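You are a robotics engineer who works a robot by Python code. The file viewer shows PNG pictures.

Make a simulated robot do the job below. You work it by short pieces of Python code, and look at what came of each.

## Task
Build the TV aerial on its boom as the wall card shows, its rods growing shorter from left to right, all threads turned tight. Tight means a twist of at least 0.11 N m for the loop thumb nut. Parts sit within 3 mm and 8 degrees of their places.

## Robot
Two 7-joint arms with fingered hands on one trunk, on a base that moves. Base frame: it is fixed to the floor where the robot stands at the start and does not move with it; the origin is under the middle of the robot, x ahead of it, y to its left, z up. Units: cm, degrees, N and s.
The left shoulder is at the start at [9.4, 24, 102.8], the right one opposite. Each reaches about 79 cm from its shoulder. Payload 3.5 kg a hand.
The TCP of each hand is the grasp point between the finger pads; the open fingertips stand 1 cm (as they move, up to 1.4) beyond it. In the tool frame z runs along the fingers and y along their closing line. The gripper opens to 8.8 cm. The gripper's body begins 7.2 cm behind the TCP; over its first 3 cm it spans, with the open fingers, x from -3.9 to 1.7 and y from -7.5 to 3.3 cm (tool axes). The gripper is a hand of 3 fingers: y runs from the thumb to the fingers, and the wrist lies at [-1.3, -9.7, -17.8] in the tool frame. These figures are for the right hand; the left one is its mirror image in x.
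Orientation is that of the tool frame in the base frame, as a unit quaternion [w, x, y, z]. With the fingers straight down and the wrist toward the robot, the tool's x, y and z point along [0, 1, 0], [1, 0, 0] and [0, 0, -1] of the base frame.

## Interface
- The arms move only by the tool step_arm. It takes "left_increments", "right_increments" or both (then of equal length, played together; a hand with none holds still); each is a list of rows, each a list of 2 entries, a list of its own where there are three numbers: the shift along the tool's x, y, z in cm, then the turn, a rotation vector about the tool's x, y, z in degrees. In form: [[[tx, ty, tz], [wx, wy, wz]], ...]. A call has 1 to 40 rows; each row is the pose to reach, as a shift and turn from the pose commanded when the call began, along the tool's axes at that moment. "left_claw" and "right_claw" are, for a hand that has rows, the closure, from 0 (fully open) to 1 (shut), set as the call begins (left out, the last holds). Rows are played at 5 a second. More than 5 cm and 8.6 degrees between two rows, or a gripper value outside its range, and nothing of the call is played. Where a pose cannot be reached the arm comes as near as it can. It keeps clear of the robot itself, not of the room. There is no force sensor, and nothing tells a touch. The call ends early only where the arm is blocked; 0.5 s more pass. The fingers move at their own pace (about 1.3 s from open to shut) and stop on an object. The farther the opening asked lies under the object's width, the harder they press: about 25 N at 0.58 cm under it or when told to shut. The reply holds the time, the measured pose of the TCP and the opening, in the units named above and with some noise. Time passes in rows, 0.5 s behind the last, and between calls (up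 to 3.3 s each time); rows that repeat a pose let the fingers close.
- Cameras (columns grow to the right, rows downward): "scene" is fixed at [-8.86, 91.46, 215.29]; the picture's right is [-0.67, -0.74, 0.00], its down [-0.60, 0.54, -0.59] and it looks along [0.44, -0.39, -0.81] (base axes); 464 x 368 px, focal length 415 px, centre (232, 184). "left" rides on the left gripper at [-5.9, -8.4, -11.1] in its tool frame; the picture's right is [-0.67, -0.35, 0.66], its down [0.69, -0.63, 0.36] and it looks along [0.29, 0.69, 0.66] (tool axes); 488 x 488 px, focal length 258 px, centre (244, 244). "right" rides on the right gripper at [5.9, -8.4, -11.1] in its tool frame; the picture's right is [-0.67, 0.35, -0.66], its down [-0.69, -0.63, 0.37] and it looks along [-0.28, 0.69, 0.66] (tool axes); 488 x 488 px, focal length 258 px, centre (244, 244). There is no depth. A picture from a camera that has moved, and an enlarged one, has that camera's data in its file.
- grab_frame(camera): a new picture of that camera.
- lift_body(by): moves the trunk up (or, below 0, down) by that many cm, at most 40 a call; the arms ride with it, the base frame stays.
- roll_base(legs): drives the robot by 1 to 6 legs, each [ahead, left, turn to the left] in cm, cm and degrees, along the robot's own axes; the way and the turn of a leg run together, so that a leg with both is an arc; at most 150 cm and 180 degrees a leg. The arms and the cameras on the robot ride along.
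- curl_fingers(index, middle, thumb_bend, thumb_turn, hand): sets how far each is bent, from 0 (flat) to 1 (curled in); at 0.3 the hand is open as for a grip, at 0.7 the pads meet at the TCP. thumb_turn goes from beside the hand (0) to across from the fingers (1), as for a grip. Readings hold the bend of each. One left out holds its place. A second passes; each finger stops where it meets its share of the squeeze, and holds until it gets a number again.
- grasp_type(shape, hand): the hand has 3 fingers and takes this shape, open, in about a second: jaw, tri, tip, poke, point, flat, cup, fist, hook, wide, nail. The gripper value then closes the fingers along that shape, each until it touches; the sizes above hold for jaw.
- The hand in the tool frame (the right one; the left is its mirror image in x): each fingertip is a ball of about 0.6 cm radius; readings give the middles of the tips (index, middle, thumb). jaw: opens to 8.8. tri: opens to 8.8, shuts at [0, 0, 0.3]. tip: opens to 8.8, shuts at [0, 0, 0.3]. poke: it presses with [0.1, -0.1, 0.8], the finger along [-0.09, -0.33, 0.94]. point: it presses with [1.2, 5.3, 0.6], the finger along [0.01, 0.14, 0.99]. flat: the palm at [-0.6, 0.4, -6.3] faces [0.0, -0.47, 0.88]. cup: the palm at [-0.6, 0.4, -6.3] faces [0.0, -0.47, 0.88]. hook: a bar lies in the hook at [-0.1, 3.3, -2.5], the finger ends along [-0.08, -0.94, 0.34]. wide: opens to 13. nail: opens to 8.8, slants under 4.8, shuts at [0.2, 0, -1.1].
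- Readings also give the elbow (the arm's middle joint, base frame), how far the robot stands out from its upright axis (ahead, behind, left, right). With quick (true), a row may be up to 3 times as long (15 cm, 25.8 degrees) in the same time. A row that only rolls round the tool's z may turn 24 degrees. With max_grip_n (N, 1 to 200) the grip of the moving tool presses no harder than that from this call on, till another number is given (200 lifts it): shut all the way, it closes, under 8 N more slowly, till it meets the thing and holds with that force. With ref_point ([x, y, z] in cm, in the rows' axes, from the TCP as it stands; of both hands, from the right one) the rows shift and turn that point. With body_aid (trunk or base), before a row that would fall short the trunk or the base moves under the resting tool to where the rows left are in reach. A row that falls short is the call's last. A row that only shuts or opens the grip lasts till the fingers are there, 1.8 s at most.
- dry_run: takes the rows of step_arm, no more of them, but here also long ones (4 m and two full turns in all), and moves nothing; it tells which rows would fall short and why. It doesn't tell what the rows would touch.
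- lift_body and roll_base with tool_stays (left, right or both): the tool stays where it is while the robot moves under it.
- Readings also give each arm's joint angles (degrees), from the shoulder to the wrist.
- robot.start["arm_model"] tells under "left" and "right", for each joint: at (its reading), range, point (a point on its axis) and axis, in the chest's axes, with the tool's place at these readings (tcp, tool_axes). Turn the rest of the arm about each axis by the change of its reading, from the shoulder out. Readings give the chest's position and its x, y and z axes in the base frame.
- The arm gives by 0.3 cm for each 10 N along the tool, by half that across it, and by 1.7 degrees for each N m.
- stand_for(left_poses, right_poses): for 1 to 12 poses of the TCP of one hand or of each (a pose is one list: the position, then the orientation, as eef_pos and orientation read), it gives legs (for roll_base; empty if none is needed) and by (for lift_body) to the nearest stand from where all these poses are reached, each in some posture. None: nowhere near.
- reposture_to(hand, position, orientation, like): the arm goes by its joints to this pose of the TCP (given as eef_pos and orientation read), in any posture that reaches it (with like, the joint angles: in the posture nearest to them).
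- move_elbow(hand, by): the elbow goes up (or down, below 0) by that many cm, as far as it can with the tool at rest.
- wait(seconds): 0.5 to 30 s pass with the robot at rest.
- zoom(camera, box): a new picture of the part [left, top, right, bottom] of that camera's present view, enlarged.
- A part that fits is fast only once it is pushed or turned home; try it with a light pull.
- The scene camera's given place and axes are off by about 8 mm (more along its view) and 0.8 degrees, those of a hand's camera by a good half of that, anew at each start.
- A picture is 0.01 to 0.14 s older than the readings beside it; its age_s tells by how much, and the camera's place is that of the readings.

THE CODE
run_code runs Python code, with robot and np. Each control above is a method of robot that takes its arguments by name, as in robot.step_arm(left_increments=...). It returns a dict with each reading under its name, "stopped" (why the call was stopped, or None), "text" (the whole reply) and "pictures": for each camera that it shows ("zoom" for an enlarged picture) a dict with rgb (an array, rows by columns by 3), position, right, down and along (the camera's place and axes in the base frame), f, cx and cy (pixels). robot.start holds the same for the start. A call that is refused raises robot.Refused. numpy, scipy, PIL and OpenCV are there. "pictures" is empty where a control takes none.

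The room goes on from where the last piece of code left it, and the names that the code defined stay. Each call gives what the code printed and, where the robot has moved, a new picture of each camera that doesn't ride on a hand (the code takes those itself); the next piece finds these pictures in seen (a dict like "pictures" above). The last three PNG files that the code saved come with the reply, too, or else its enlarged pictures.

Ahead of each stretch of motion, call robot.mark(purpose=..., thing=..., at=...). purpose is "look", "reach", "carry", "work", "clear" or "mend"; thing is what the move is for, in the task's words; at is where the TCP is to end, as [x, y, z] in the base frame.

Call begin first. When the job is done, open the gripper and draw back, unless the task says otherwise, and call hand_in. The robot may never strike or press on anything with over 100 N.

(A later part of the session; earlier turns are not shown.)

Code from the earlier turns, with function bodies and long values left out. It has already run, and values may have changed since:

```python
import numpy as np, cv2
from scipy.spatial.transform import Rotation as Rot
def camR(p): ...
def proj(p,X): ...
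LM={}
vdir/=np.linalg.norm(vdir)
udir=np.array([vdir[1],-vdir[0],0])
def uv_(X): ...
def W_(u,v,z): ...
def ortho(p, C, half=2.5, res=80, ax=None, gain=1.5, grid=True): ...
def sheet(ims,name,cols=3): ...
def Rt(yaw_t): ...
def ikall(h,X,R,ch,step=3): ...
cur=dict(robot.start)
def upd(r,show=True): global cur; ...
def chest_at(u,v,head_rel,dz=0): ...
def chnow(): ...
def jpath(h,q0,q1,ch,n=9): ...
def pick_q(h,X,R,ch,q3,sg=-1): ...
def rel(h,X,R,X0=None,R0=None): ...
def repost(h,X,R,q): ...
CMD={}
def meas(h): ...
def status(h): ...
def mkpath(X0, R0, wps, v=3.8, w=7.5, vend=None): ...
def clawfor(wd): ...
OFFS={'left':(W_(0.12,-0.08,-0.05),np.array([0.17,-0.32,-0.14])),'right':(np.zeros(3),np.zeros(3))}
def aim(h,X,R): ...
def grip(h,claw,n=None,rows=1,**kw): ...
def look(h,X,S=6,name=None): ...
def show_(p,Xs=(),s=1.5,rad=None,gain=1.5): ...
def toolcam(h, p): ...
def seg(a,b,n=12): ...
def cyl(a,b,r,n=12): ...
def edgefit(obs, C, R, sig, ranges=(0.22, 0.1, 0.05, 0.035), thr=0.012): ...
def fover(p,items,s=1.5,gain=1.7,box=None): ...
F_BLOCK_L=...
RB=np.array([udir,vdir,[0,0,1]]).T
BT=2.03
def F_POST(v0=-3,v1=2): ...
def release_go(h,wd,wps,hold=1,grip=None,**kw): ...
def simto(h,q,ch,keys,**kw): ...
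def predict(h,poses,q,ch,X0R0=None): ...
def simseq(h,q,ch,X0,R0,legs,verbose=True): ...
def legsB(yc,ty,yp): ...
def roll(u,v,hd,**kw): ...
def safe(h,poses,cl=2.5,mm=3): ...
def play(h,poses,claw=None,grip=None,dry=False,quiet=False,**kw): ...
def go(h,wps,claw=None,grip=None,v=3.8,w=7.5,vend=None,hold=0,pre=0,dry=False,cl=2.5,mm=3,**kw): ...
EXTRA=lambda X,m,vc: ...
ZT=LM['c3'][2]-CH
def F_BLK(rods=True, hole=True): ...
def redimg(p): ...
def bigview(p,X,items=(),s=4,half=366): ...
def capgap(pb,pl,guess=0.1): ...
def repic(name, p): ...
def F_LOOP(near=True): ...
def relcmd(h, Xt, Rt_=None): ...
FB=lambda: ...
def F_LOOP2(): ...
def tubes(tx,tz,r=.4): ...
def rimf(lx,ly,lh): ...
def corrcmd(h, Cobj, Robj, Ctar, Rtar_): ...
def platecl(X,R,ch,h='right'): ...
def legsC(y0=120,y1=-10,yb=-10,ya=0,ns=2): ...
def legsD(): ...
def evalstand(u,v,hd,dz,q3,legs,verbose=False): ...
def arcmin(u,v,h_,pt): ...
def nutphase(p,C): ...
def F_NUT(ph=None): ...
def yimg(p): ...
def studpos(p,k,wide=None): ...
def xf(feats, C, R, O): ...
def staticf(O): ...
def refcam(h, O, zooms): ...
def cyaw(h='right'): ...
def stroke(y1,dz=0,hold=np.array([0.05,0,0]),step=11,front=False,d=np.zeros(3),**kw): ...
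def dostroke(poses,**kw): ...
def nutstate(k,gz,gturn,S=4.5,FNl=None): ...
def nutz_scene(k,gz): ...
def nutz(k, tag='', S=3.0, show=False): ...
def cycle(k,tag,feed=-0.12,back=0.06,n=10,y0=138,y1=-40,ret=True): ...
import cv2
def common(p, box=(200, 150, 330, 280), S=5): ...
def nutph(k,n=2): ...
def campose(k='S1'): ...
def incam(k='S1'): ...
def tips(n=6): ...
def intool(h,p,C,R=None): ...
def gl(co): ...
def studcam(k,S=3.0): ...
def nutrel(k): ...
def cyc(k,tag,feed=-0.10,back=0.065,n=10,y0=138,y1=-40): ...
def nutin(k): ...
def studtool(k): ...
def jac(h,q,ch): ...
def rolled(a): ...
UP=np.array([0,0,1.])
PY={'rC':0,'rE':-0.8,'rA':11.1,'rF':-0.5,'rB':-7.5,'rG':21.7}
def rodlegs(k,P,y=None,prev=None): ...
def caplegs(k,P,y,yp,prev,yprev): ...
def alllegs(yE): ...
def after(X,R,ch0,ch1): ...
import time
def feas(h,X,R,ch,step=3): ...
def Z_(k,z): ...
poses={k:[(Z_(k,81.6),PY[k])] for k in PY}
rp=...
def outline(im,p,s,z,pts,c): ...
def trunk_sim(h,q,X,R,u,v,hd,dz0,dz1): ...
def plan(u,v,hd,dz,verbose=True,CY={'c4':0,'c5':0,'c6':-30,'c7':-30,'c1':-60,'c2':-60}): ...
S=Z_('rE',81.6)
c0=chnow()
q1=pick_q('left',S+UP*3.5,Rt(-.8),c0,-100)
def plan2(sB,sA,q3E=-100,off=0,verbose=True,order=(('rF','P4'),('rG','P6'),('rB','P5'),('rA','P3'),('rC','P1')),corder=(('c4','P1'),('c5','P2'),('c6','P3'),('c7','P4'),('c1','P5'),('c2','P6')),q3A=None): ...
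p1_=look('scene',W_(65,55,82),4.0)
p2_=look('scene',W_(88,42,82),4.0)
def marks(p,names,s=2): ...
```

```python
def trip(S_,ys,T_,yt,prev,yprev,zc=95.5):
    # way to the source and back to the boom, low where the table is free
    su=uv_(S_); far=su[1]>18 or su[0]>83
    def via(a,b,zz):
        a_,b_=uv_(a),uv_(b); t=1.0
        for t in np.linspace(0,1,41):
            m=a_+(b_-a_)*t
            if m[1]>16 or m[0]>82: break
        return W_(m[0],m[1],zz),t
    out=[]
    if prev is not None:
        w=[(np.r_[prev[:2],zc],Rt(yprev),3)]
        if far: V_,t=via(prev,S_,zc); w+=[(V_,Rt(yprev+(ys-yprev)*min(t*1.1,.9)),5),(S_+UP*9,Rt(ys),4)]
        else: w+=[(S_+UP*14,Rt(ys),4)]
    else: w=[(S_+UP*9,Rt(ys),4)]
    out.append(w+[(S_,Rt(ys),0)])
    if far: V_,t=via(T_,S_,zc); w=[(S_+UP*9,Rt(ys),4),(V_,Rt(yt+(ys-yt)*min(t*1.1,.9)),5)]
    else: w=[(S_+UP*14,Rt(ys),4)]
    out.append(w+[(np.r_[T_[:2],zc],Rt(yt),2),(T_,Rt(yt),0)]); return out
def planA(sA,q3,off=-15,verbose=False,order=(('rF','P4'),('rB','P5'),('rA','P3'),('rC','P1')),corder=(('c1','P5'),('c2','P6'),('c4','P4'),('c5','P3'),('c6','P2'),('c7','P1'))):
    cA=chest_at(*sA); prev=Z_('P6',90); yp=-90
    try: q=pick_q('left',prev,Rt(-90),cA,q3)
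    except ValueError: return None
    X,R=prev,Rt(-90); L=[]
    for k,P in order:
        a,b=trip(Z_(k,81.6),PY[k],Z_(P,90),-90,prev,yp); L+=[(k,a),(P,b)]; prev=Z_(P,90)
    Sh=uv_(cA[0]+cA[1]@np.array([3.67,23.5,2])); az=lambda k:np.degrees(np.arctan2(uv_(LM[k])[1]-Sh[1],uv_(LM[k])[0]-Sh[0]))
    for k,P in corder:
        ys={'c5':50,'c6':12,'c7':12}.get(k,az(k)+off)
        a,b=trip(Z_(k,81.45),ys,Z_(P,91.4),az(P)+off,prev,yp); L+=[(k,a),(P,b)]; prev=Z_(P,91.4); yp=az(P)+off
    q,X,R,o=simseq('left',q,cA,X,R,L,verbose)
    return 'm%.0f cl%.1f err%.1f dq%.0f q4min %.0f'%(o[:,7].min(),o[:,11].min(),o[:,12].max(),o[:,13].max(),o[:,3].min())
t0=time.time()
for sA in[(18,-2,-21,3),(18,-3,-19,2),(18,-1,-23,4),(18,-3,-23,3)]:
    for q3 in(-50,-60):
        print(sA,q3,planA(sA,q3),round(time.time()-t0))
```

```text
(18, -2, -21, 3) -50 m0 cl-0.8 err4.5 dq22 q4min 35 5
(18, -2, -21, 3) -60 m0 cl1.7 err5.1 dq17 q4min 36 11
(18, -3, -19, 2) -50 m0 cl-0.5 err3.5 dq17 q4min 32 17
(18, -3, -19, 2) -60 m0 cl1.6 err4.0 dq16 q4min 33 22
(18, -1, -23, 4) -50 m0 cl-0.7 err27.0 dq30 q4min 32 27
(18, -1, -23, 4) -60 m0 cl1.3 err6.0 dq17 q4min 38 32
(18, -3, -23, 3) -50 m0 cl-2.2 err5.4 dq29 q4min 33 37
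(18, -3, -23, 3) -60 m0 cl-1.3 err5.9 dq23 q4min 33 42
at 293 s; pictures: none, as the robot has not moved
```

```python
print(planA((18,-2,-20,3),-62,verbose=True))
cA=chest_at(18,-2,-20,3)
for X,y in[(Z_('rF',81.6),0),(Z_('rF',90),0),(W_(63,30,93),-30),(W_(62,16,95.5),-50),(W_(62,16,95.5),-90),(W_(66,20,95.5),-30),(Z_('c4',81.5),-15),(Z_('c4',90),-15),(Z_('c5',81.5),50),(Z_('c5',90),50)]:
    a=ikall('left',X,Rt(y),cA,2); a=a[(a[:,5]<0)&(a[:,2]<0)&(a[:,2]>-110)] if len(a) else a; print(uv_(X),y,len(a))
    if len(a):
        a=a[np.argsort(a[:,2])]
        for r_ in a[::max(1,len(a)//3)]: print('     ',np.round(r_[:8]).astype(int).tolist(),uv_(r_[8:11]).round(0))
```

```text
rF       n29 q [95, 139, -125, 110, 102, -19, 7] m0 cl9.7 err4.7 dq17 |q6|min 19 el [ 34.  45. 116.]
P4       n26 q [96, 24, -65, 89, 94, -72, 36] m0 cl6.6 err4.4 dq11 |q6|min 23 el [ 64.   6. 105.]
rB       n17 q [81, 65, -73, 93, 71, -73, 92] m37 cl7.9 err0.0 dq8 |q6|min 73 el [ 64.  28. 105.]
P5       n18 q [99, 11, -64, 70, 95, -71, 28] m34 cl6.9 err0.0 dq9 |q6|min 71 el [ 61.  -0. 105.]
rA       n20 q [89, 47, -77, 58, 76, -76, 93] m35 cl5.1 err0.0 dq9 |q6|min 73 el [ 66.  18. 105.]
P3       n19 q [92, 36, -65, 105, 94, -72, 39] m37 cl6.5 err0.0 dq9 |q6|min 72 el [ 66.  12. 105.]
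rC       n18 q [88, 61, -82, 107, 74, -90, 122] m28 cl8.0 err0.0 dq8 |q6|min 73 el [ 65.  25. 107.]
P1       n18 q [86, 61, -63, 128, 97, -66, 37] m16 cl9.4 err0.0 dq7 |q6|min 66 el [ 65.  25. 107.]
c1       n13 q [85, 43, -69, 69, 84, -57, 38] m16 cl3.5 err0.0 dq8 |q6|min 57 el [ 66.  17. 103.]
P5       n15 q [105, 13, -70, 73, 93, -69, 42] m36 cl4.8 err0.0 dq5 |q6|min 60 el [ 61.  -0. 108.]
c2       n14 q [88, 35, -69, 64, 85, -58, 34] m37 cl3.2 err0.0 dq4 |q6|min 58 el [ 65.  12. 102.]
P6       n15 q [109, -3, -66, 44, 98, -67, 24] m20 cl4.6 err0.0 dq8 |q6|min 60 el [ 55.  -7. 108.]
c4       n23 q [75, 110, -90, 132, 52, -47, 94] m7 cl10.5 err0.0 dq14 |q6|min 47 el [ 49.  43. 115.]
P4       n20 q [103, 26, -72, 93, 90, -70, 54] m5 cl10.4 err0.0 dq11 |q6|min 48 el [ 64.   6. 108.]
c5       n27 q [87, 119, -115, 96, 72, -46, 102] m0 cl11.1 err1.8 dq10 |q6|min 46 el [ 44.  44. 116.]
P3       n26 q [102, 38, -74, 109, 88, -71, 64] m0 cl11.5 err2.6 dq9 |q6|min 49 el [ 66.  11. 110.]
c6       n25 q [69, 91, -84, 56, 115, -36, 25] m15 cl12.1 err0.0 dq10 |q6|min 36 el [ 56.  39. 109.]
P2       n24 q [100, 49, -73, 122, 86, -73, 71] m11 cl11.9 err0.0 dq10 |q6|min 39 el [ 66.  17. 110.]
c7       n24 q [69, 78, -76, 35, 120, -45, 15] m13 cl13.0 err0.0 dq14 |q6|min 45 el [ 60.  35. 105.]
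P1       n23 q [97, 61, -73, 134, 85, -74, 78] m8 cl13.2 err0.0 dq14 |q6|min 47 el [ 65.  24. 111.]
m0 cl3.2 err4.7 dq17 q4min 35
[66.46 46.22 81.6 ] 0 52
      [68, 133, -110, 111, 150, -4, -37, 14] [ 38.  44. 121.]
      [30, 132, -85, 111, -94, -15, -136, 15] [ 43.  41. 124.]
      [-4, 135, -63, 111, -78, -32, -133, 12] [ 48.  37. 125.]
      [-38, 147, -49, 109, -60, -56, -120, 0] [ 55.  31. 123.]
[66.46 46.22 90.  ] 0 35
      [90, 147, -106, 113, 116, -35, 7, 0] [ 30.  44. 118.]
      [68, 144, -98, 113, 136, -21, -12, 3] [ 33.  42. 123.]
      [36, 144, -83, 113, -148, -17, -80, 3] [ 39.  38. 128.]
      [14, 146, -74, 113, -109, -28, -105, 1] [ 43.  35. 130.]
[63. 30. 93.] -30 0
[62.  16.  95.5] -50 0
[62.  16.  95.5] -90 32
      [124, 125, -108, 131, 148, -71, -30, 13] [ 42.  45. 114.]
      [104, 125, -91, 132, 152, -66, -36, 12] [ 42.  45. 117.]
      [84, 125, -74, 132, 157, -62, -42, 7] [ 42.  44. 119.]
      [64, 128, -57, 131, 163, -58, -50, 1] [ 42.  43. 122.]
[66.  20.  95.5] -30 43
      [128, 135, -109, 141, 104, -68, 43, 3] [ 38.  46. 112.]
      [100, 134, -87, 142, 105, -54, 39, 2] [ 37.  45. 117.]
      [72, 137, -65, 141, 108, -39, 33, 3] [ 37.  43. 122.]
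      [44, 146, -48, 140, 122, -19, 15, 1] [ 37.  37. 129.]
[72.63 20.33 81.5 ] -15 55
      [92, 110, -108, 130, 51, -42, 86, 14] [ 49.  43. 115.]
      [56, 110, -70, 130, 53, -42, 86, 14] [ 49.  43. 115.]
      [20, 110, -33, 129, 56, -42, 86, 15] [ 49.  43. 115.]
      [-18, 124, -2, 126, 42, -31, 103, 18] [ 50.  39. 120.]
[72.63 20.33 90.  ] -15 55
      [112, 119, -110, 133, 79, -55, 68, 11] [ 45.  44. 116.]
      [76, 119, -75, 133, 80, -49, 70, 11] [ 45.  43. 118.]
      [40, 123, -43, 132, 79, -40, 72, 12] [ 45.  41. 121.]
      [4, 147, -23, 130, 42, -11, 109, 0] [ 47.  31. 130.]
[74.59 51.94 81.5 ] 50 62
      [80, 119, -109, 96, 73, -45, 103, 28] [ 44.  44. 117.]
      [40, 119, -75, 97, 75, -38, 106, 28] [ 46.  43. 118.]
      [0, 123, -43, 95, 76, -29, 110, 24] [ 48.  41. 120.]
      [-34, 139, -31, 93, 56, -8, 139, 8] [ 54.  34. 122.]
[74.59 51.94 90.  ] 50 60
      [102, 129, -110, 98, 85, -65, 90, 18] [ 40.  45. 116.]
      [62, 127, -83, 99, 90, -51, 91, 20] [ 42.  43. 120.]
      [22, 132, -57, 98, 97, -35, 89, 15] [ 45.  39. 124.]
at 293 s; pictures: none, as the robot has not moved
```

```python
poses['F90']=[(Z_('rF',90),0)]; poses['via']=[(W_(66,25,94),-45)]
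print(' '*18,' '.join('%3s'%k for k in poses),'| right',list(rp)[:5])
for v,hd in[(8,-5),(7,-10),(4,-12),(0,-10),(-4,-10),(-6,-15),(-8,-20)]:
    for dz in(8,12,16):
        ch=chest_at(17.8,v,hd,dz); print('%18s'%str((v,hd,dz)),' '.join('%3d'%max(feas('left',X,Rt(y),ch) for X,y in ps) for ps in poses.values()),'|',' '.join('%3d'%feas('right',*rp[k],ch) for k in list(rp)[:5]))
```

```text
rC  rA  rF  rB  rG  P1  P2  P3  P4  P5  P6  c1  c2  c4  c5  c6  c7 F90 via | right ['board', 'b+14', 'box', 'lid', 'l+14']
        (8, -5, 8)  33  -1  28  30  46  45  32  16  -1  -1  -1  -1  -1  45  53  34  -1  23  19 |  27  35   8  20  17
       (8, -5, 12)  25  -1  36  -1  57  41  28   9  -1  -1  -1  -1  -1  55  61  -1  -1  28  24 |  28  41  13  24  21
       (8, -5, 16)  -1  -1  44  -1  67  36  22  -1  -1  -1  -1  -1  -1  61  69  -1  -1  35  30 |  31  48  20  29  28
       (7, -10, 8)  41  -1  26  41  -1  48  41  27  -1  -1  -1  -1  -1  41  52  45  -1  21  16 |  25  38  13  18  15
      (7, -10, 12)  37  -1  33  28  48  49  37  22  -1  -1  -1  -1  -1  49  59  19  -1  26  20 |  27  42  18  24  26
      (7, -10, 16)  27  -1  42  -1  58  45  32  15  -1  -1  -1  -1  -1  60  68  -1  -1  32  26 |  -1  44  25  32  26
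       (4, -12, 8)  42  -1  30  43  -1  39  50  37  21  -1  -1  -1  -1  40  49  44  -1  24  16 |  23  39  18  10   7
      (4, -12, 12)  43  -1  36  43  -1  45  46  33  15  -1  -1  -1  -1  48  60  18  -1  29  20 |  27  44  23  17  19
      (4, -12, 16)  39  -1  44  -1  -1  51  41  27  -1  -1  -1  -1  -1  58  67  -1  -1  35  25 |  -1  41  29  26  25
       (0, -10, 8)  42  -1  -1  43  -1  35  46  42  28   6  -1  -1  -1  43  56  30  -1  26  20 |  26  39  21  -2  -3
      (0, -10, 12)  43  -1  43  43  38  40  50  38  23  -1  -1  -1  -1  51  62  -1  -1  34  24 |  27  45  26   5   8
      (0, -10, 16)  43  -1  52  23  44  47  46  33  17  -1  -1  -1  -1  57  67  -1  -1  42  29 |  -1  40  32  16  12
      (-4, -10, 8)  44  -1  -1  45   8  29  39  50  37  22  -1  32  25  46  57  -1  -1  25  23 |  26  40  26 -11  -9
     (-4, -10, 12)  45  -1  -1  43  22  34  44  46  33  16  -1  -1  -1  54  63  -1  -1  34  27 |  28  42  31  -2   2
     (-4, -10, 16)  45  -1  -1  36  30  41  51  41  28   5  -1  -1  -1  55  58  -1  -1  44  32 |  -1  38  37   9   2
      (-6, -15, 8)  45  28  -1  46  25  22  30  42  48  35  18  38  37  44  52  -1  -1  20  21 |  23  36  34 -11  -9
     (-6, -15, 12)  46  -1  -1  46  29  27  35  47  44  30   7  37  30  52  62  -1  -1  -1  26 |  -1  31  38  -2   0
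     (-6, -15, 16)  47  -1  -1  47  -1  33  42  52  39  25  -1  -1  -1  55  57  -1  -1  -1  31 |  -1  14  35  10  21
      (-8, -20, 8)  40  36  29  47  33  15  22  32  45  47  33  41  40  31  43  -1  -1  17  14 |  -1  23  32  -9   1
     (-8, -20, 12)  46  23  38  49  11  20  27  38  51  42  28  42  41  38  54  -1  -1  25  22 |  -1  -1  30   0  14
     (-8, -20, 16)  49  -1  41  48  -1  26  34  44  50  37  20  35  29  47  56  -1  -1  -1  25 |  -1  -1  27  11  11
at 293 s; pictures: none, as the robot has not moved
```

```python
S=Z_('rE',81.6); Rp=Rt(-.8); HB=np.array([0.15,0,0])
Xh,Rh=aim('left',S+UP*3.3-Rp@HB,Rp); q1=pick_q('left',Xh,Rh,chnow(),-85); print(np.round(q1)); jpath('left',cur['left_joint angles'],q1,chnow(),7)
robot.mark(purpose='reach',thing='rod of 21 cm',at=[round(float(x),1) for x in S])
r=repost('left',Xh,Rh,q1)
def Ryaw(a): return RB@Rot.from_euler('z',a,degrees=True).as_matrix()
p=look('left',LM['rE'],3.5); pw=look('left',LM['rE'],1.2)
print(F_BLOCK_L[1:])
for a in(-90.8,89.2):
    C,R,x,q_=edgefit([(p,F_BLOCK_L)],LM['rE'],Ryaw(a),[.3,.3,.01,.1,.1,2],ranges=(.35,.2,.1,.05,.035)); print(a,uv_(C),x,q_,intool('left',p,C))
sheet([fover(p,[(F_BLOCK_L,C,R)]),fover(pw,[])],'a.png',2)
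```

```text
[  50.   60.  -85.  137.   45. -105.  138.]
  0.00 tcp [ 46.  30. 100.] z [ 0.  0. -1.] elbow [ 29.  62. 122.] wrist [ 47.  40. 118.]
  0.17 tcp [44. 31. 95.] z [-0.2  0.2 -1. ] elbow [ 31.  61. 120.] wrist [ 46.  38. 114.]
  0.33 tcp [43. 31. 91.] z [-0.3  0.3 -0.9] elbow [ 32.  60. 117.] wrist [ 45.  35. 111.]
  0.50 tcp [42. 31. 88.] z [-0.3  0.3 -0.9] elbow [ 34.  59. 115.] wrist [ 43.  33. 108.]
  0.67 tcp [43. 30. 86.] z [-0.3  0.3 -0.9] elbow [ 36.  57. 113.] wrist [ 41.  30. 106.]
  0.83 tcp [44. 27. 85.] z [-0.2  0.2 -1. ] elbow [ 37.  55. 112.] wrist [ 39.  27. 104.]
  1.00 tcp [46. 24. 85.] z [ 0.  0. -1.] elbow [ 39.  53. 110.] wrist [ 36.  25. 103.]
t 296.4 left tcp [45.58 24.09 85.  ] err [ 0.02 -0.02  0.05] rot [-0.13  0.05 -0.03] w 2.92 q [51.0, 59.7, -86.6, 137.2, 45.0, -105.6, 139.2] el [ 39.  52. 111.] tips [[-0.52, 2.06, 0.4], [0.94, 2.13, 0.37], [-0.01, -2.15, 0.25]] chestz 120.84
[('seg', array([-1.34, -1.05,  0.  ]), array([-1.34,  1.05,  0.  ]), 14), ('seg', array([-1.34,  1.05,  0.  ]), array([1.34, 1.05, 0.  ]), 16), ('seg', array([-1.34, -1.05,  0.  ]), array([-0.6 , -1.05,  0.  ]), 5), ('seg', array([-1.34, -1.05,  0.  ]), array([-1.34, -1.05,  1.55]), 8), ('seg', array([-1.34, -1.05,  1.55]), array([-1.34,  0.  ,  1.55]), 6), ('cyl', array([-1.9,  0. ,  0.5]), array([-6. ,  0. ,  0.5]), 0.4, 12)]
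-90.8 [45.71 24.01 81.82] [ 0.17  0.03 -0.   -0.01 -0.    1.14] 0.6701030927835051 [-0.14  0.1   3.02]
89.2 [45.7  24.04 81.82] [-0.14 -0.02 -0.   -0.   -0.   -1.63] 0.6597938144329897 [-0.1   0.09  3.02]
at 296 s; pictures: scene, a.png
```

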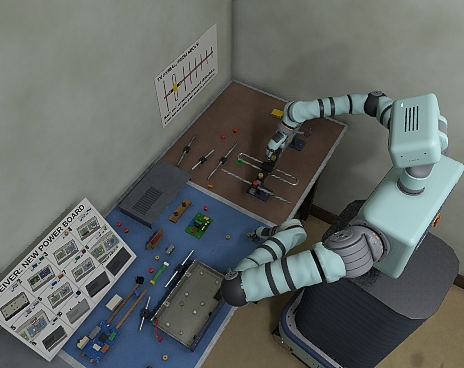

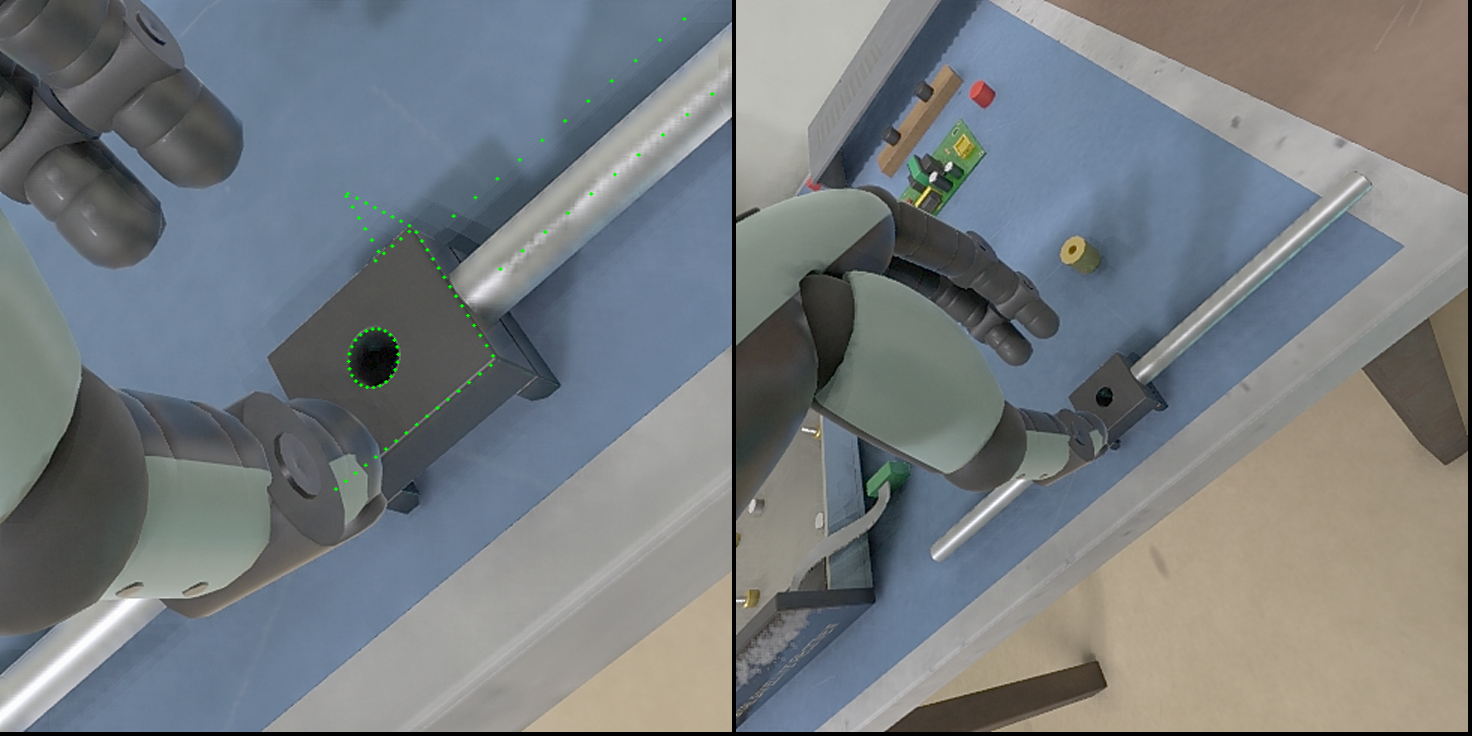

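```python
def pickfit(k,Rg,Cg=None,S_=3.5):
    p=look('left',LM[k] if Cg is None else Cg,S_)
    C,R,x,q_=edgefit([(p,F_BLOCK_L)],LM[k] if Cg is None else Cg,Rg,[.3,.3,.01,.1,.1,2],ranges=(.35,.2,.1,.05,.035))
    c,Rl=intool('left',p,C,R); yaw=np.degrees(np.arctan2(Rl[1,0],Rl[0,0]))
    print(k,uv_(C),'q %.2f'%q_,'in tool',c,'turn about tool z %.1f'%yaw); return C,R,c,yaw,fover(p,[(F_BLOCK_L,C,R)])
def descend(h,c,want,z,yaw=0,claw=None,grip=None,v=1.6,pre=0):
    X0,R0=CMD[h]; R1=R0@Rot.from_euler('z',yaw,degrees=True).as_matrix(); d=R0@c-R1@np.array([want[0],want[1],c[2]]); d[2]=z-OFFS[h][0][2]-X0[2]
    return go(h,[(X0+d*[1,1,.4],R1,0.6),(X0+d,R1,0)],v=v,claw=claw,grip=grip,pre=pre)
C,R,c,yaw,i0=pickfit('rE',Rp)
r=descend('left',c,(0.15,0),81.58,yaw if abs(yaw)>.7 else 0,claw=clawfor(3.4),grip=15)
C,R,c,yaw,i1=pickfit('rE',R,C)
sheet([i0,i1],'a.png',2)
```

```text
rE [45.71 24.03 81.82] q 0.92 in tool [-0.11  0.1   3.02] turn about tool z -0.4
t 297.5 left tcp [45.76 23.88 81.74] err [0.1  0.03 0.11] rot [-0.15  0.21  0.06] w 3.28 q [49.0, 56.7, -89.5, 131.6, 39.0, -101.5, 138.6] el [ 39.  52. 109.] tips [[-0.48, 2.28, 0.39], [1.02, 2.37, 0.38], [0.01, -2.36, 0.12]] chestz 120.95
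rE [45.65 24.07 81.82] q 0.90 in tool [ 0.17  0.05 -0.28] turn about tool z -0.4
at 298 s; pictures: scene, a.png
```

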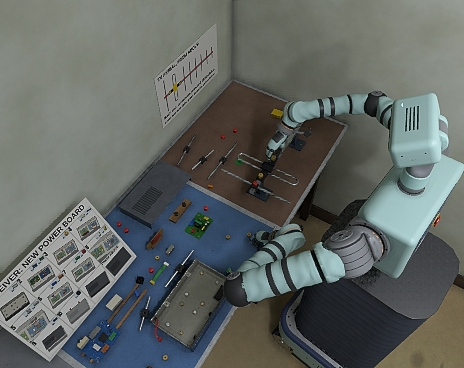

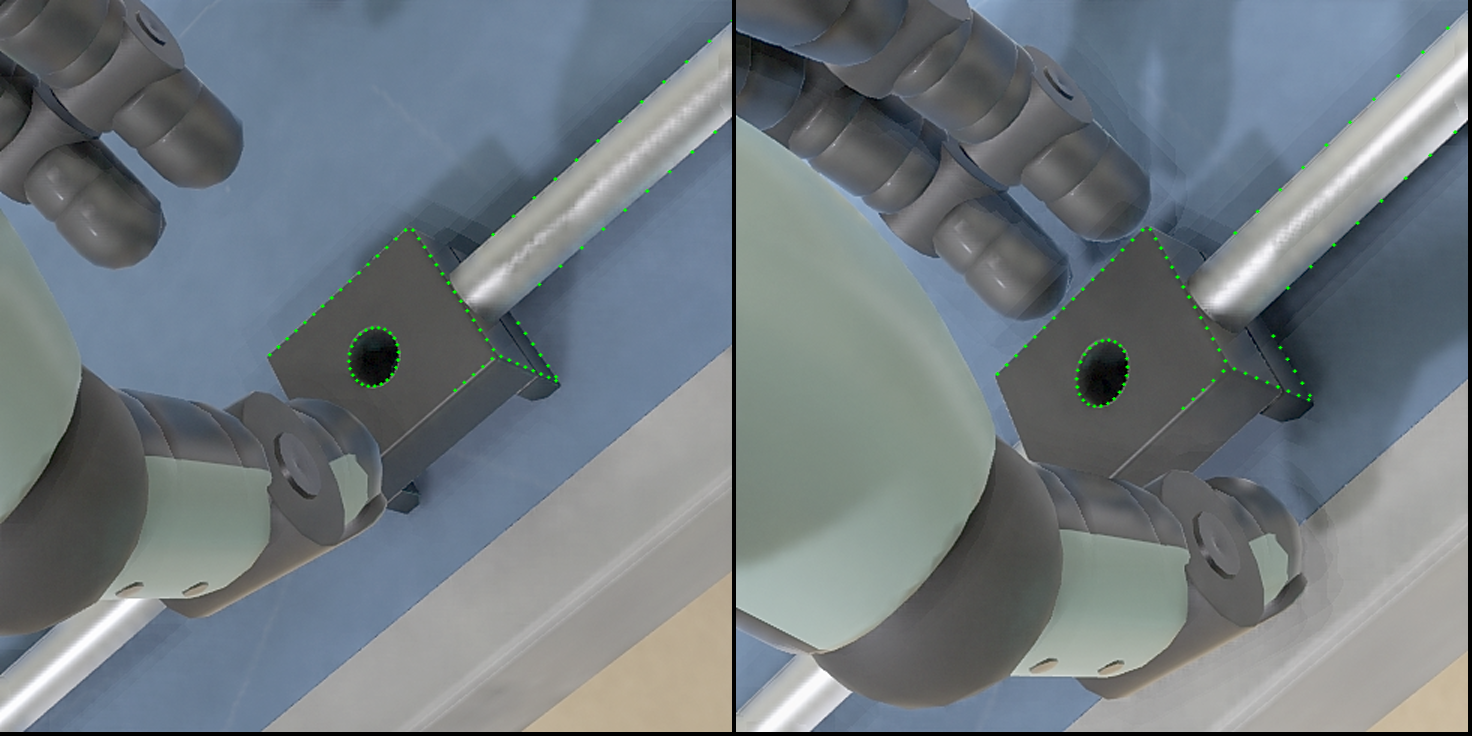

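```python
def stretch(ps,X0R0,n):
    if len(ps)==n: return ps
    P=[X0R0]+ps; out=[]
    for t in np.arange(1,n+1)/n*len(ps):
        i=min(int(np.ceil(t-1e-9)),len(ps)); s=t-(i-1); a,b=P[i-1],P[i]
        out.append((a[0]+(b[0]-a[0])*s,a[1]@Rot.from_rotvec(Rot.from_matrix(a[1].T@b[1]).as_rotvec()*s).as_matrix()))
    return out
def play2(PL_,PR_,lclaw=None,rclaw=None,dry=False):
    n=max(len(PL_),len(PR_)); P={'left':PL_+[PL_[-1]]*(n-len(PL_)),'right':PR_+[PR_[-1]]*(n-len(PR_))}
    a={h+'_increments':[rel(h,X,R,*CMD[h]) for X,R in P[h]] for h in P}
    s=[safe(h,P[h]) for h in P]; t=robot.dry_run(**a)['text']
    if dry: return n,s,t
    if not t.startswith('every row'): raise RuntimeError(t)
    if lclaw is not None: a['left_claw']=float(lclaw)
    if rclaw is not None: a['right_claw']=float(rclaw)
    r=upd(robot.step_arm(**a),False)
    for h in P: CMD[h]=P[h][-1]; status(h)
    extra=[l for l in r['text'].split('\n') if not any(l.startswith(s) for s in('time_s','left_','right_','trunk travel','robot x','stands out','chest ','left joints allow','right joints allow'))]
    if extra: print('MSG',extra)
    if r.get('stopped') or max(np.linalg.norm(meas(h)[0]-CMD[h][0]) for h in P)>1.3:
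        for h in P: CMD[h]=meas(h)
        raise RuntimeError('move fell short')
    return r
def heldfit(hold=None,S_=3.5,zs=.15):
    Xm,Rm=meas('left'); p=look('left',Xm,S_); t_=toolcam('left',p); G_=camR(p)@camR(t_).T
    c,Rl=hold if hold is not None else (np.array([.15,0,-.28]),np.eye(3))
    C,R,x,q_=edgefit([(p,F_BLOCK_L)],p['position']+G_@(c-t_['position']),G_@Rl,[.2,.2,zs,4,3,3],ranges=(.25,.15,.08,.05,.035))
    c,Rl=intool('left',p,C,R); print('held',c,'turn',np.degrees(Rot.from_matrix(Rl).as_rotvec()).round(1),'q %.2f'%q_); return (c,Rl),p,C,R
r=grip('left',1.0,15,rows=1)
HOLD,p,C,R=heldfit(); i0=fover(p,[(F_BLOCK_L,C,R)]); pc0=p
X0,R0=CMD['left']; XR,RR=CMD['right']
PLp=mkpath(X0,R0,[(X0+UP*4+udir*.3,R0,2),(W_(51,21,92.5),Rt(-18),4),(W_(52,14,97),Rt(-45),0)])
PRp=mkpath(XR,RR,[(XR+UP*4,RR,2),(W_(56,-29,100),Rt(58),0)])
print(play2(PLp,PRp,dry=True)); sheet([i0],'a.png',1)
```

```text
t 298.6 left tcp [45.78 23.83 81.73] err [ 0.13 -0.02  0.1 ] rot [-0.06  0.14 -0.12] w 1.84 q [49.0, 56.7, -89.4, 131.5, 39.0, -101.6, 138.6] el [ 39.  52. 109.] tips [[-0.5, 1.3, 0.32], [0.91, 1.39, 0.29], [0.01, -1.59, 0.2]] chestz 120.95
held [ 0.19 -0.18 -0.27] turn [ 0.9  0.  -1. ] q 0.86
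(9, ['pred q [77, 62, -81, 128, 66, -64, 77] m7 cl12.8 dq10 el[ 44.  50. 121.]', 'pred q [57, 73, -50, 82, 136, -76, -33] m28 cl5.9 dq4 el[ 23. -41. 119.]'], 'every row is in reach\nleft fingertips at the last pose, as now bent (base frame): [[46.5, 27.7, 96.7], [47.2, 28.9, 96.7], [44.1, 29.5, 96.8]]\nright fingertips at the last pose, as now bent (base frame): [[62.5, -9.2, 99.7], [62.7, -11.6, 104.0], [61.5, -13.1, 99.8]]')
at 299 s; pictures: scene, a.png
```

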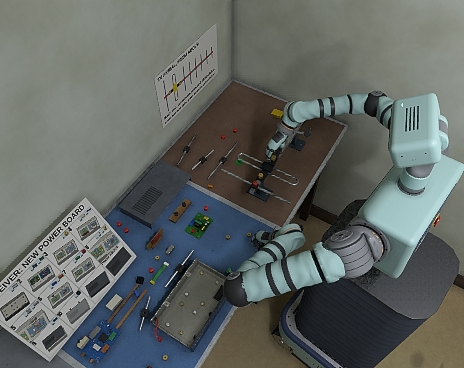

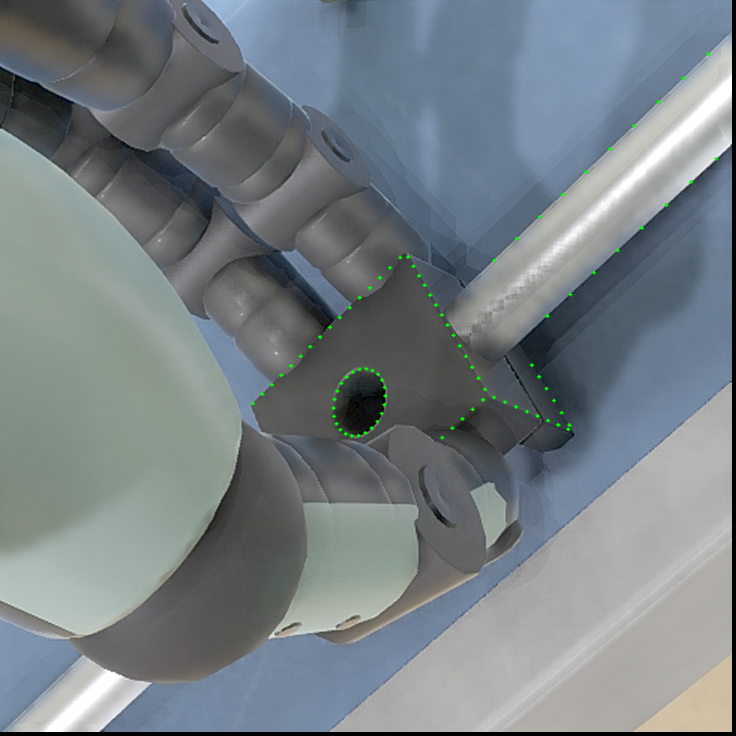

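```python
PRp=mkpath(XR,RR,[(XR+UP*4,RR,2),(W_(58,-28,100),Rt(58),0)])
robot.mark(purpose='carry',thing='rod of 21 cm to the second post right of the loop',at=[round(float(x),1) for x in Z_('P2',90)])
r=play2(PLp,PRp)
HOLD,p,C,R=heldfit(HOLD); pc1=p
r=roll(17.8,8,-5.5)
HOLD,p,C,R=heldfit(HOLD); pc2=p
ims=[]
for g in(pc0,pc1,pc2):
    im=np.clip(common(g,(225,235,295,305),9).astype(float)*2,0,255).astype(np.uint8); im[::70,:]=(0,255,255); im[:,::70]=(0,255,255); ims.append(im)
sheet(ims,'a.png',3)
```

```text
t 301.8 left tcp [52.09 13.98 96.99] err [ 0.09 -0.02 -0.01] rot [-0.26 -0.02 -0.09] w 1.69 q [76.7, 62.1, -80.6, 128.6, 65.3, -65.1, 78.2] el [ 44.  50. 121.] tips [[-0.41, 1.35, 0.36], [0.87, 1.32, 0.26], [0.04, -1.59, 0.16]] chestz 120.95
t 301.8 right tcp [ 57.93 -28.05  99.93] err [-0.07 -0.05 -0.07] rot [ 0.23 -0.03 -0.13] w 2.83 q [58.8, 69.6, -49.9, 79.4, 133.8, -77.3, -30.9] el [ 25. -40. 118.] tips [[-0.05, 2.01, 0.35], [-0.73, -0.28, -4.0], [0.0, -1.96, 0.15]] chestz 120.95
held [ 0.22 -0.21 -0.29] turn [ 1.1  0.  -0.7] q 0.81
leg [ 8.9 -2.   3.2] -> [18.07  8.1   0.  ] -5.5 []
t 303.5 left tcp [60.47 13.04 96.85] err [ 0.12 -0.08 -0.05] rot [ 0.17 -0.32 -0.14] w 1.69 q [76.7, 62.1, -80.6, 128.9, 65.3, -65.2, 78.4] el [ 50.  48. 121.] tips [[-0.41, 1.35, 0.36], [0.87, 1.32, 0.26], [0.04, -1.59, 0.16]] chestz 120.93
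t 303.5 right tcp [ 68.71 -28.28  99.95] err [ 0.   -0.12  0.  ] rot [0. 0. 0.] w 2.83 q [58.5, 69.9, -49.7, 79.7, 134.0, -77.0, -31.1] el [ 36. -42. 118.] tips [[-0.05, 2.01, 0.35], [-0.73, -0.28, -4.0], [0.0, -1.96, 0.15]] chestz 120.93
held [ 0.24 -0.21 -0.27] turn [ 0.1 -0.2 -0.4] q 0.87
at 303 s; pictures: scene, a.png
```

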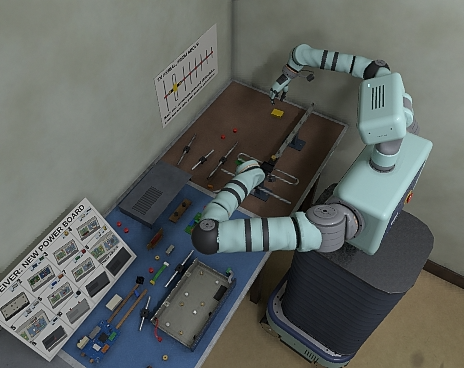

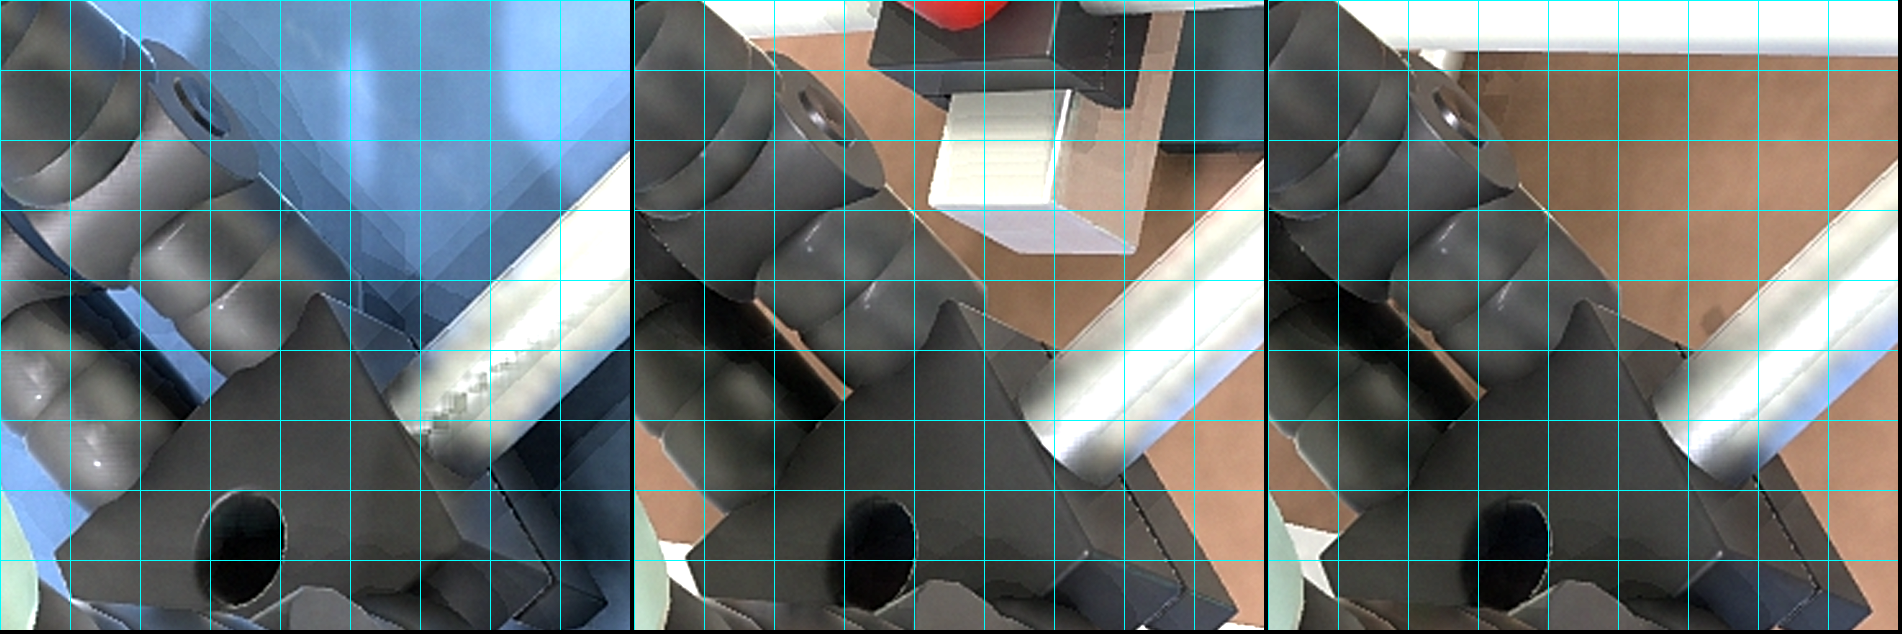

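```python
def hoverpose(P,hold,dz=2.4):
    R=Rt(-90)@hold[1].T; return aim('left',LM[P]+UP*dz-R@hold[0],R)
def postrel(P,hold,S_=3.0):
    hold,p,C,R=heldfit(hold,zs=.05); t_=toolcam('left',p)
    Xm,Rm=meas('left'); p2=look('left',LM[P]-UP*.6,S_)
    G_=camR(p2)@camR(p).T; C=p2['position']+G_@(C-p['position']); R=G_@R
    F=F_POST(-3,2); Cp,Rp_,x,q_=edgefit([(p2,F)],LM[P],RB,[.25,.25,.003,.01,.01,.3],ranges=(.35,.2,.1,.05,.035))
    bot=C+R[:,2]*1.0; e=uv_(bot-Cp); ang=np.degrees(Rot.from_matrix(R@(Rp_@RB.T@Rt(-90)).T).as_rotvec())
    print(P,'post',uv_(Cp),'q %.2f'%q_,'hole bottom - tip',e,'top z',round(C[2],2),'turn (u,v,z)',uv_(ang))
    return hold,C,R,Cp,Rp_,fover(p2,[(F_BLOCK_L,C,R),(F,Cp,Rp_)])
Xh,Rh=hoverpose('P2',HOLD)
wp=[(Xh+UP*1.8+vdir*3,Rh,2),(Xh,Rh,0)]; print(go('left',wp,dry=True))
r=go('left',wp)
HOLD,C,R,Cp,Rp_,im=postrel('P2',HOLD); sheet([im],'a.png',1)
```

```text
(11, 'pred q [87, 1, -78, 61, 102, -52, 1] m17 cl15.3 dq12 el[ 53.  18. 116.]', 'every row is in reach')
t 306.8 left tcp [ 58.82 -19.28  93.57] err [0.27 0.12 0.16] rot [ 0.01 -0.48 -0.29] w 1.62 q [86.0, 1.1, -76.5, 59.9, 101.5, -53.9, 0.9] el [ 52.  18. 115.] tips [[-0.6, 1.34, 0.37], [0.87, 1.32, 0.26], [-0.21, -1.6, 0.17]] chestz 121.07
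held [ 0.12 -0.17 -0.26] turn [ 2.3  0.2 -1.5] q 0.84
P2 post [ 58.89 -19.37  91.23] q 0.63 hole bottom - tip [0.15 0.13 1.56] top z 93.79 turn (u,v,z) [ 2.08 -0.18  1.23]
at 307 s; pictures: scene, a.png
```

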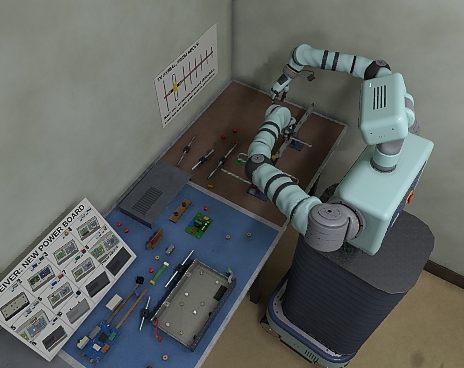

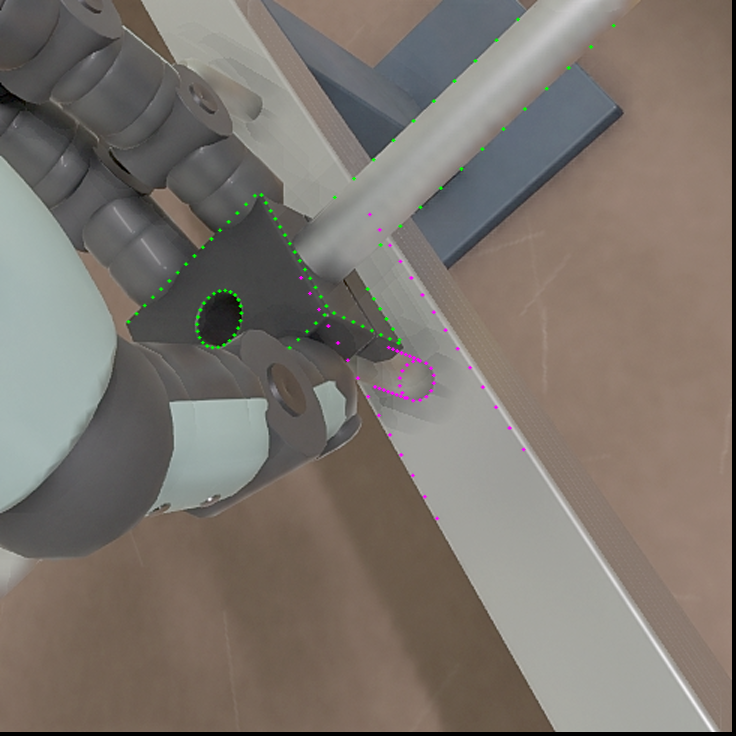

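```python
pz=look('left',LM['P2']-UP*1.6,6); F=F_POST(-3,2)
Cq,Rq_,x,q_=edgefit([(pz,F)],LM['P2'],RB,[.25,.25,.003,.01,.01,.3],ranges=(.35,.2,.1,.05,.035)); print(uv_(Cq),q_)
a=np.asarray(pz['rgb']).astype(float); lo,hi=np.percentile(a[200:330,200:330],(2,99)); pe=dict(pz); pe['rgb']=np.clip((a-lo)/(hi-lo)*255,0,255).astype(np.uint8)
sheet([fover(pe,[],gain=1),fover(pe,[(F,Cq,Rq_)],gain=1)],'a.png',2)
```

```text
[ 58.89 -19.37  91.23] 0.6833333333333333
at 307 s; pictures: a.png
```

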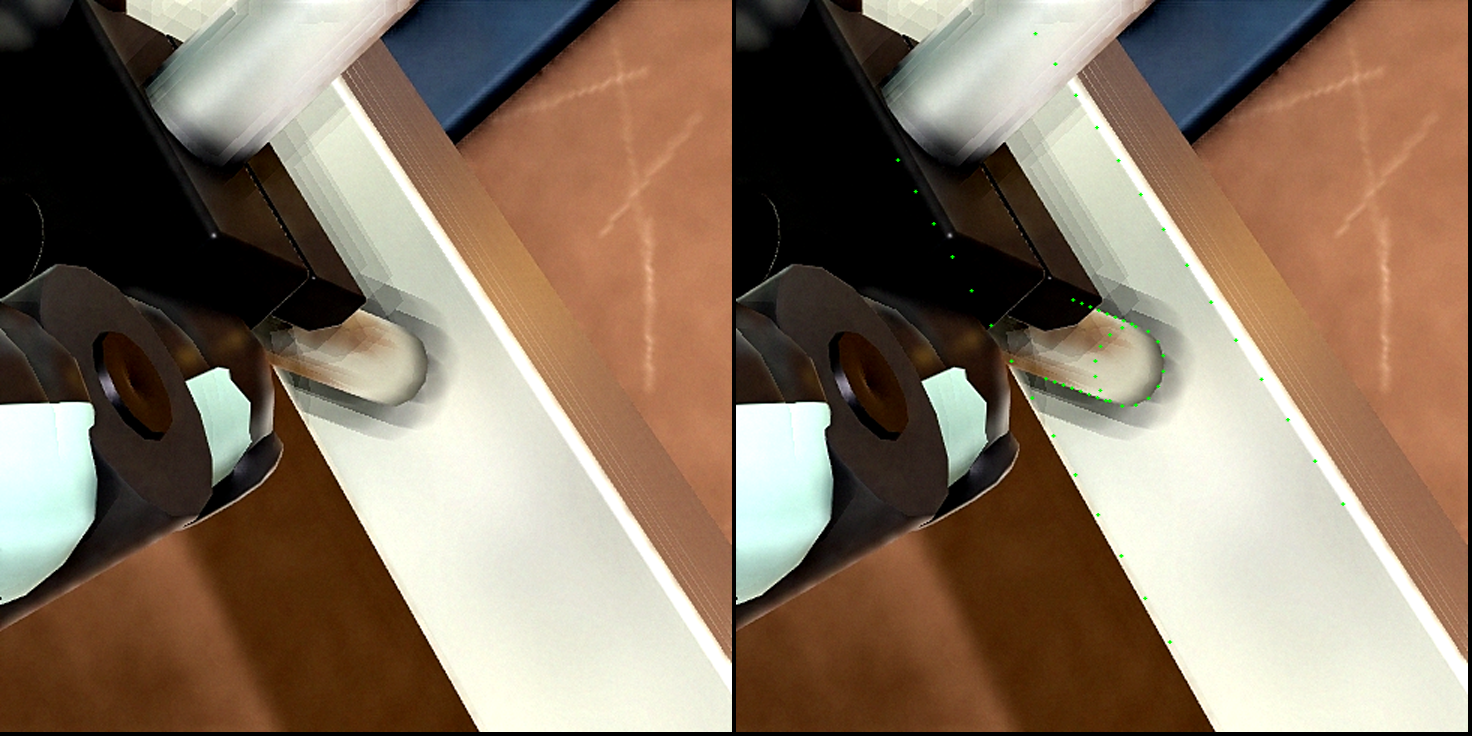

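```python
def setdown(C,R,Cp,Rp_,ztop=90.3,bias=np.zeros(3),tilt=.5):
    X0,R0=CMD['left']; Rtar_=Rp_@RB.T@Rt(-90); rv=Rot.from_matrix(Rtar_@R.T).as_rotvec(); rv[:2]*=tilt; G_=Rot.from_rotvec(rv).as_matrix()
    bot=C+R[:,2]*1.0; d=Cp-bot+bias; d[2]=0; Xm=X0+OFFS['left'][0]
    d+=(np.eye(3)-G_)@(bot-Xm)*[1,1,0]; dz=ztop-C[2]
    return go('left',[(X0+d-UP*.9,G_@R0,.4),(X0+d+UP*dz,G_@R0,0)],v=1.1)
def seatfit(P,hold):
    hold,p,C,R=heldfit(hold,zs=.1); p2=look('left',LM[P]-UP*1.2+vdir*1.0,2.6); G_=camR(p2)@camR(p).T; C=p2['position']+G_@(C-p['position']); R=G_@R
    print('block',uv_(C),'turn',uv_(np.degrees(Rot.from_matrix(R@Rt(-90).T).as_rotvec())))
    F=[seg((.82,2,-BT),(.82,6,-BT),14),seg((-.82,1.5,-BT),(-.82,6,-BT),14)]
    return hold,C,R,fover(p2,[(F_BLOCK_L,C,R),(F,LM[P],RB)])
r=setdown(C,R,Cp,Rp_,ztop=90.38,bias=W_(-.02,.05,0))
HOLD2,C,R,im=seatfit('P2',HOLD); sheet([im],'a.png',1)
```

```text
t 308.1 left tcp [ 58.67 -19.46  90.1 ] err [0.29 0.01 0.1 ] rot [-0.01 -0.31 -0.37] w 1.66 q [81.5, -0.8, -76.8, 56.8, 99.5, -50.9, -4.6] el [ 51.  18. 114.] tips [[-0.48, 1.38, 0.35], [0.99, 1.3, 0.33], [-0.21, -1.6, 0.17]] chestz 121.07
held [ 0.18 -0.17 -0.26] turn [ 1.6 -0.3 -2.3] q 0.75
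block [ 58.78 -19.23  90.19] turn [0.39 0.26 0.94]
at 308 s; pictures: scene, a.png
```

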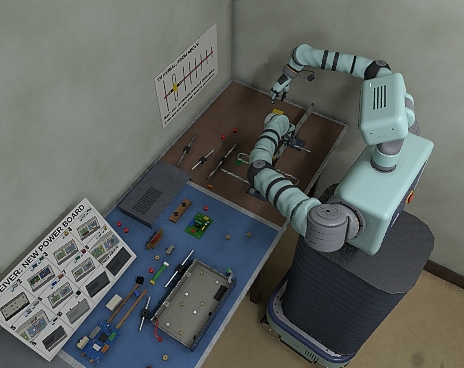

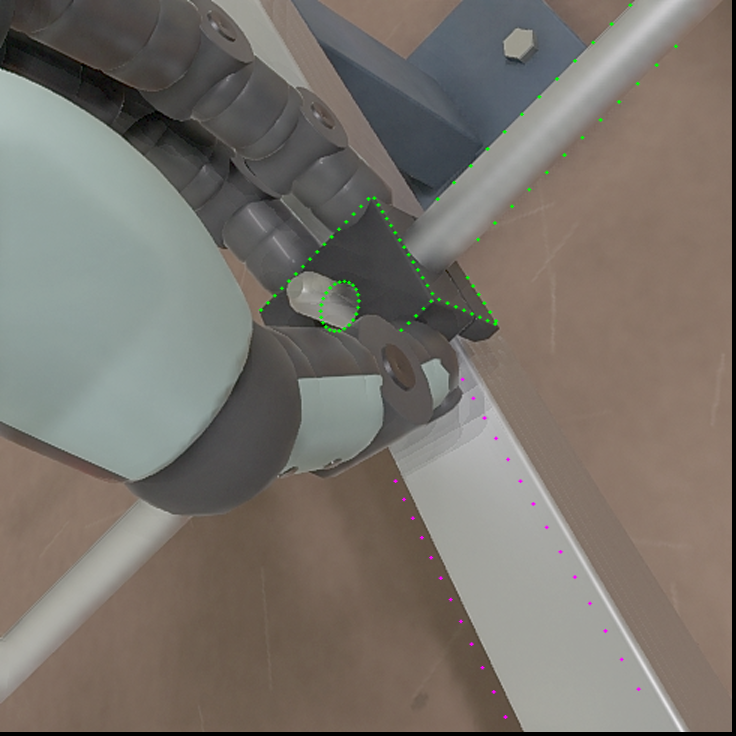

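```python
robot.mark(purpose='clear',thing='rod of 21 cm',at=[round(float(x),1) for x in Z_('P2',96)])
r=grip('left',clawfor(3.0),rows=1)
def blockseat(P,cam='left',S_=3.5,show=True):
    p=look(cam,LM[P]-UP*.8,S_); F=F_BLK(hole=False)+[cyl((0,0,.1),(0,0,.55),.3,5)]
    C,R,x,q_=edgefit([(p,F)],Z_(P,90.26),RB,[.2,.2,.01,.5,.5,2],ranges=(.3,.15,.08,.05,.035))
    Fb=[seg((.82,-5,-1.03),(.82,-1.5,-1.03),10),seg((-.82,-5,-1.03),(-.82,-1.5,-1.03),10),seg((.82,1.5,-1.03),(.82,5,-1.03),10),seg((-.82,1.5,-1.03),(-.82,5,-1.03),10)]
    print(P,'block',uv_(C),'turn',x[3:].round(1),'q %.2f'%q_); return C,R,fover(p,[(F,C,R),(Fb,C,RB)])
C,R,im=blockseat('P2')
pb=toolcam('left',look('left',meas('left')[0],1.0)); ex=np.eye(3)
o1=ortho(pb,np.array([-0.6,-2.5,-3.]),5,70,ax=(-ex[2],ex[1]),gain=1.6)
sheet([im,o1],'a.png',2)
```

```text
t 309.4 left tcp [ 58.67 -19.46  90.12] err [0.29 0.01 0.12] rot [-0.01 -0.31 -0.37] w 2.88 q [81.5, -0.8, -76.8, 56.8, 99.5, -50.9, -4.6] el [ 51.  18. 114.] tips [[-0.53, 2.05, 0.32], [0.96, 2.06, 0.43], [-0.03, -2.22, 0.18]] chestz 121.07
P2 block [ 58.7  -19.13  90.26] turn [-0.   0.3 -0.4] q 0.73
at 309 s; pictures: scene, a.png
```

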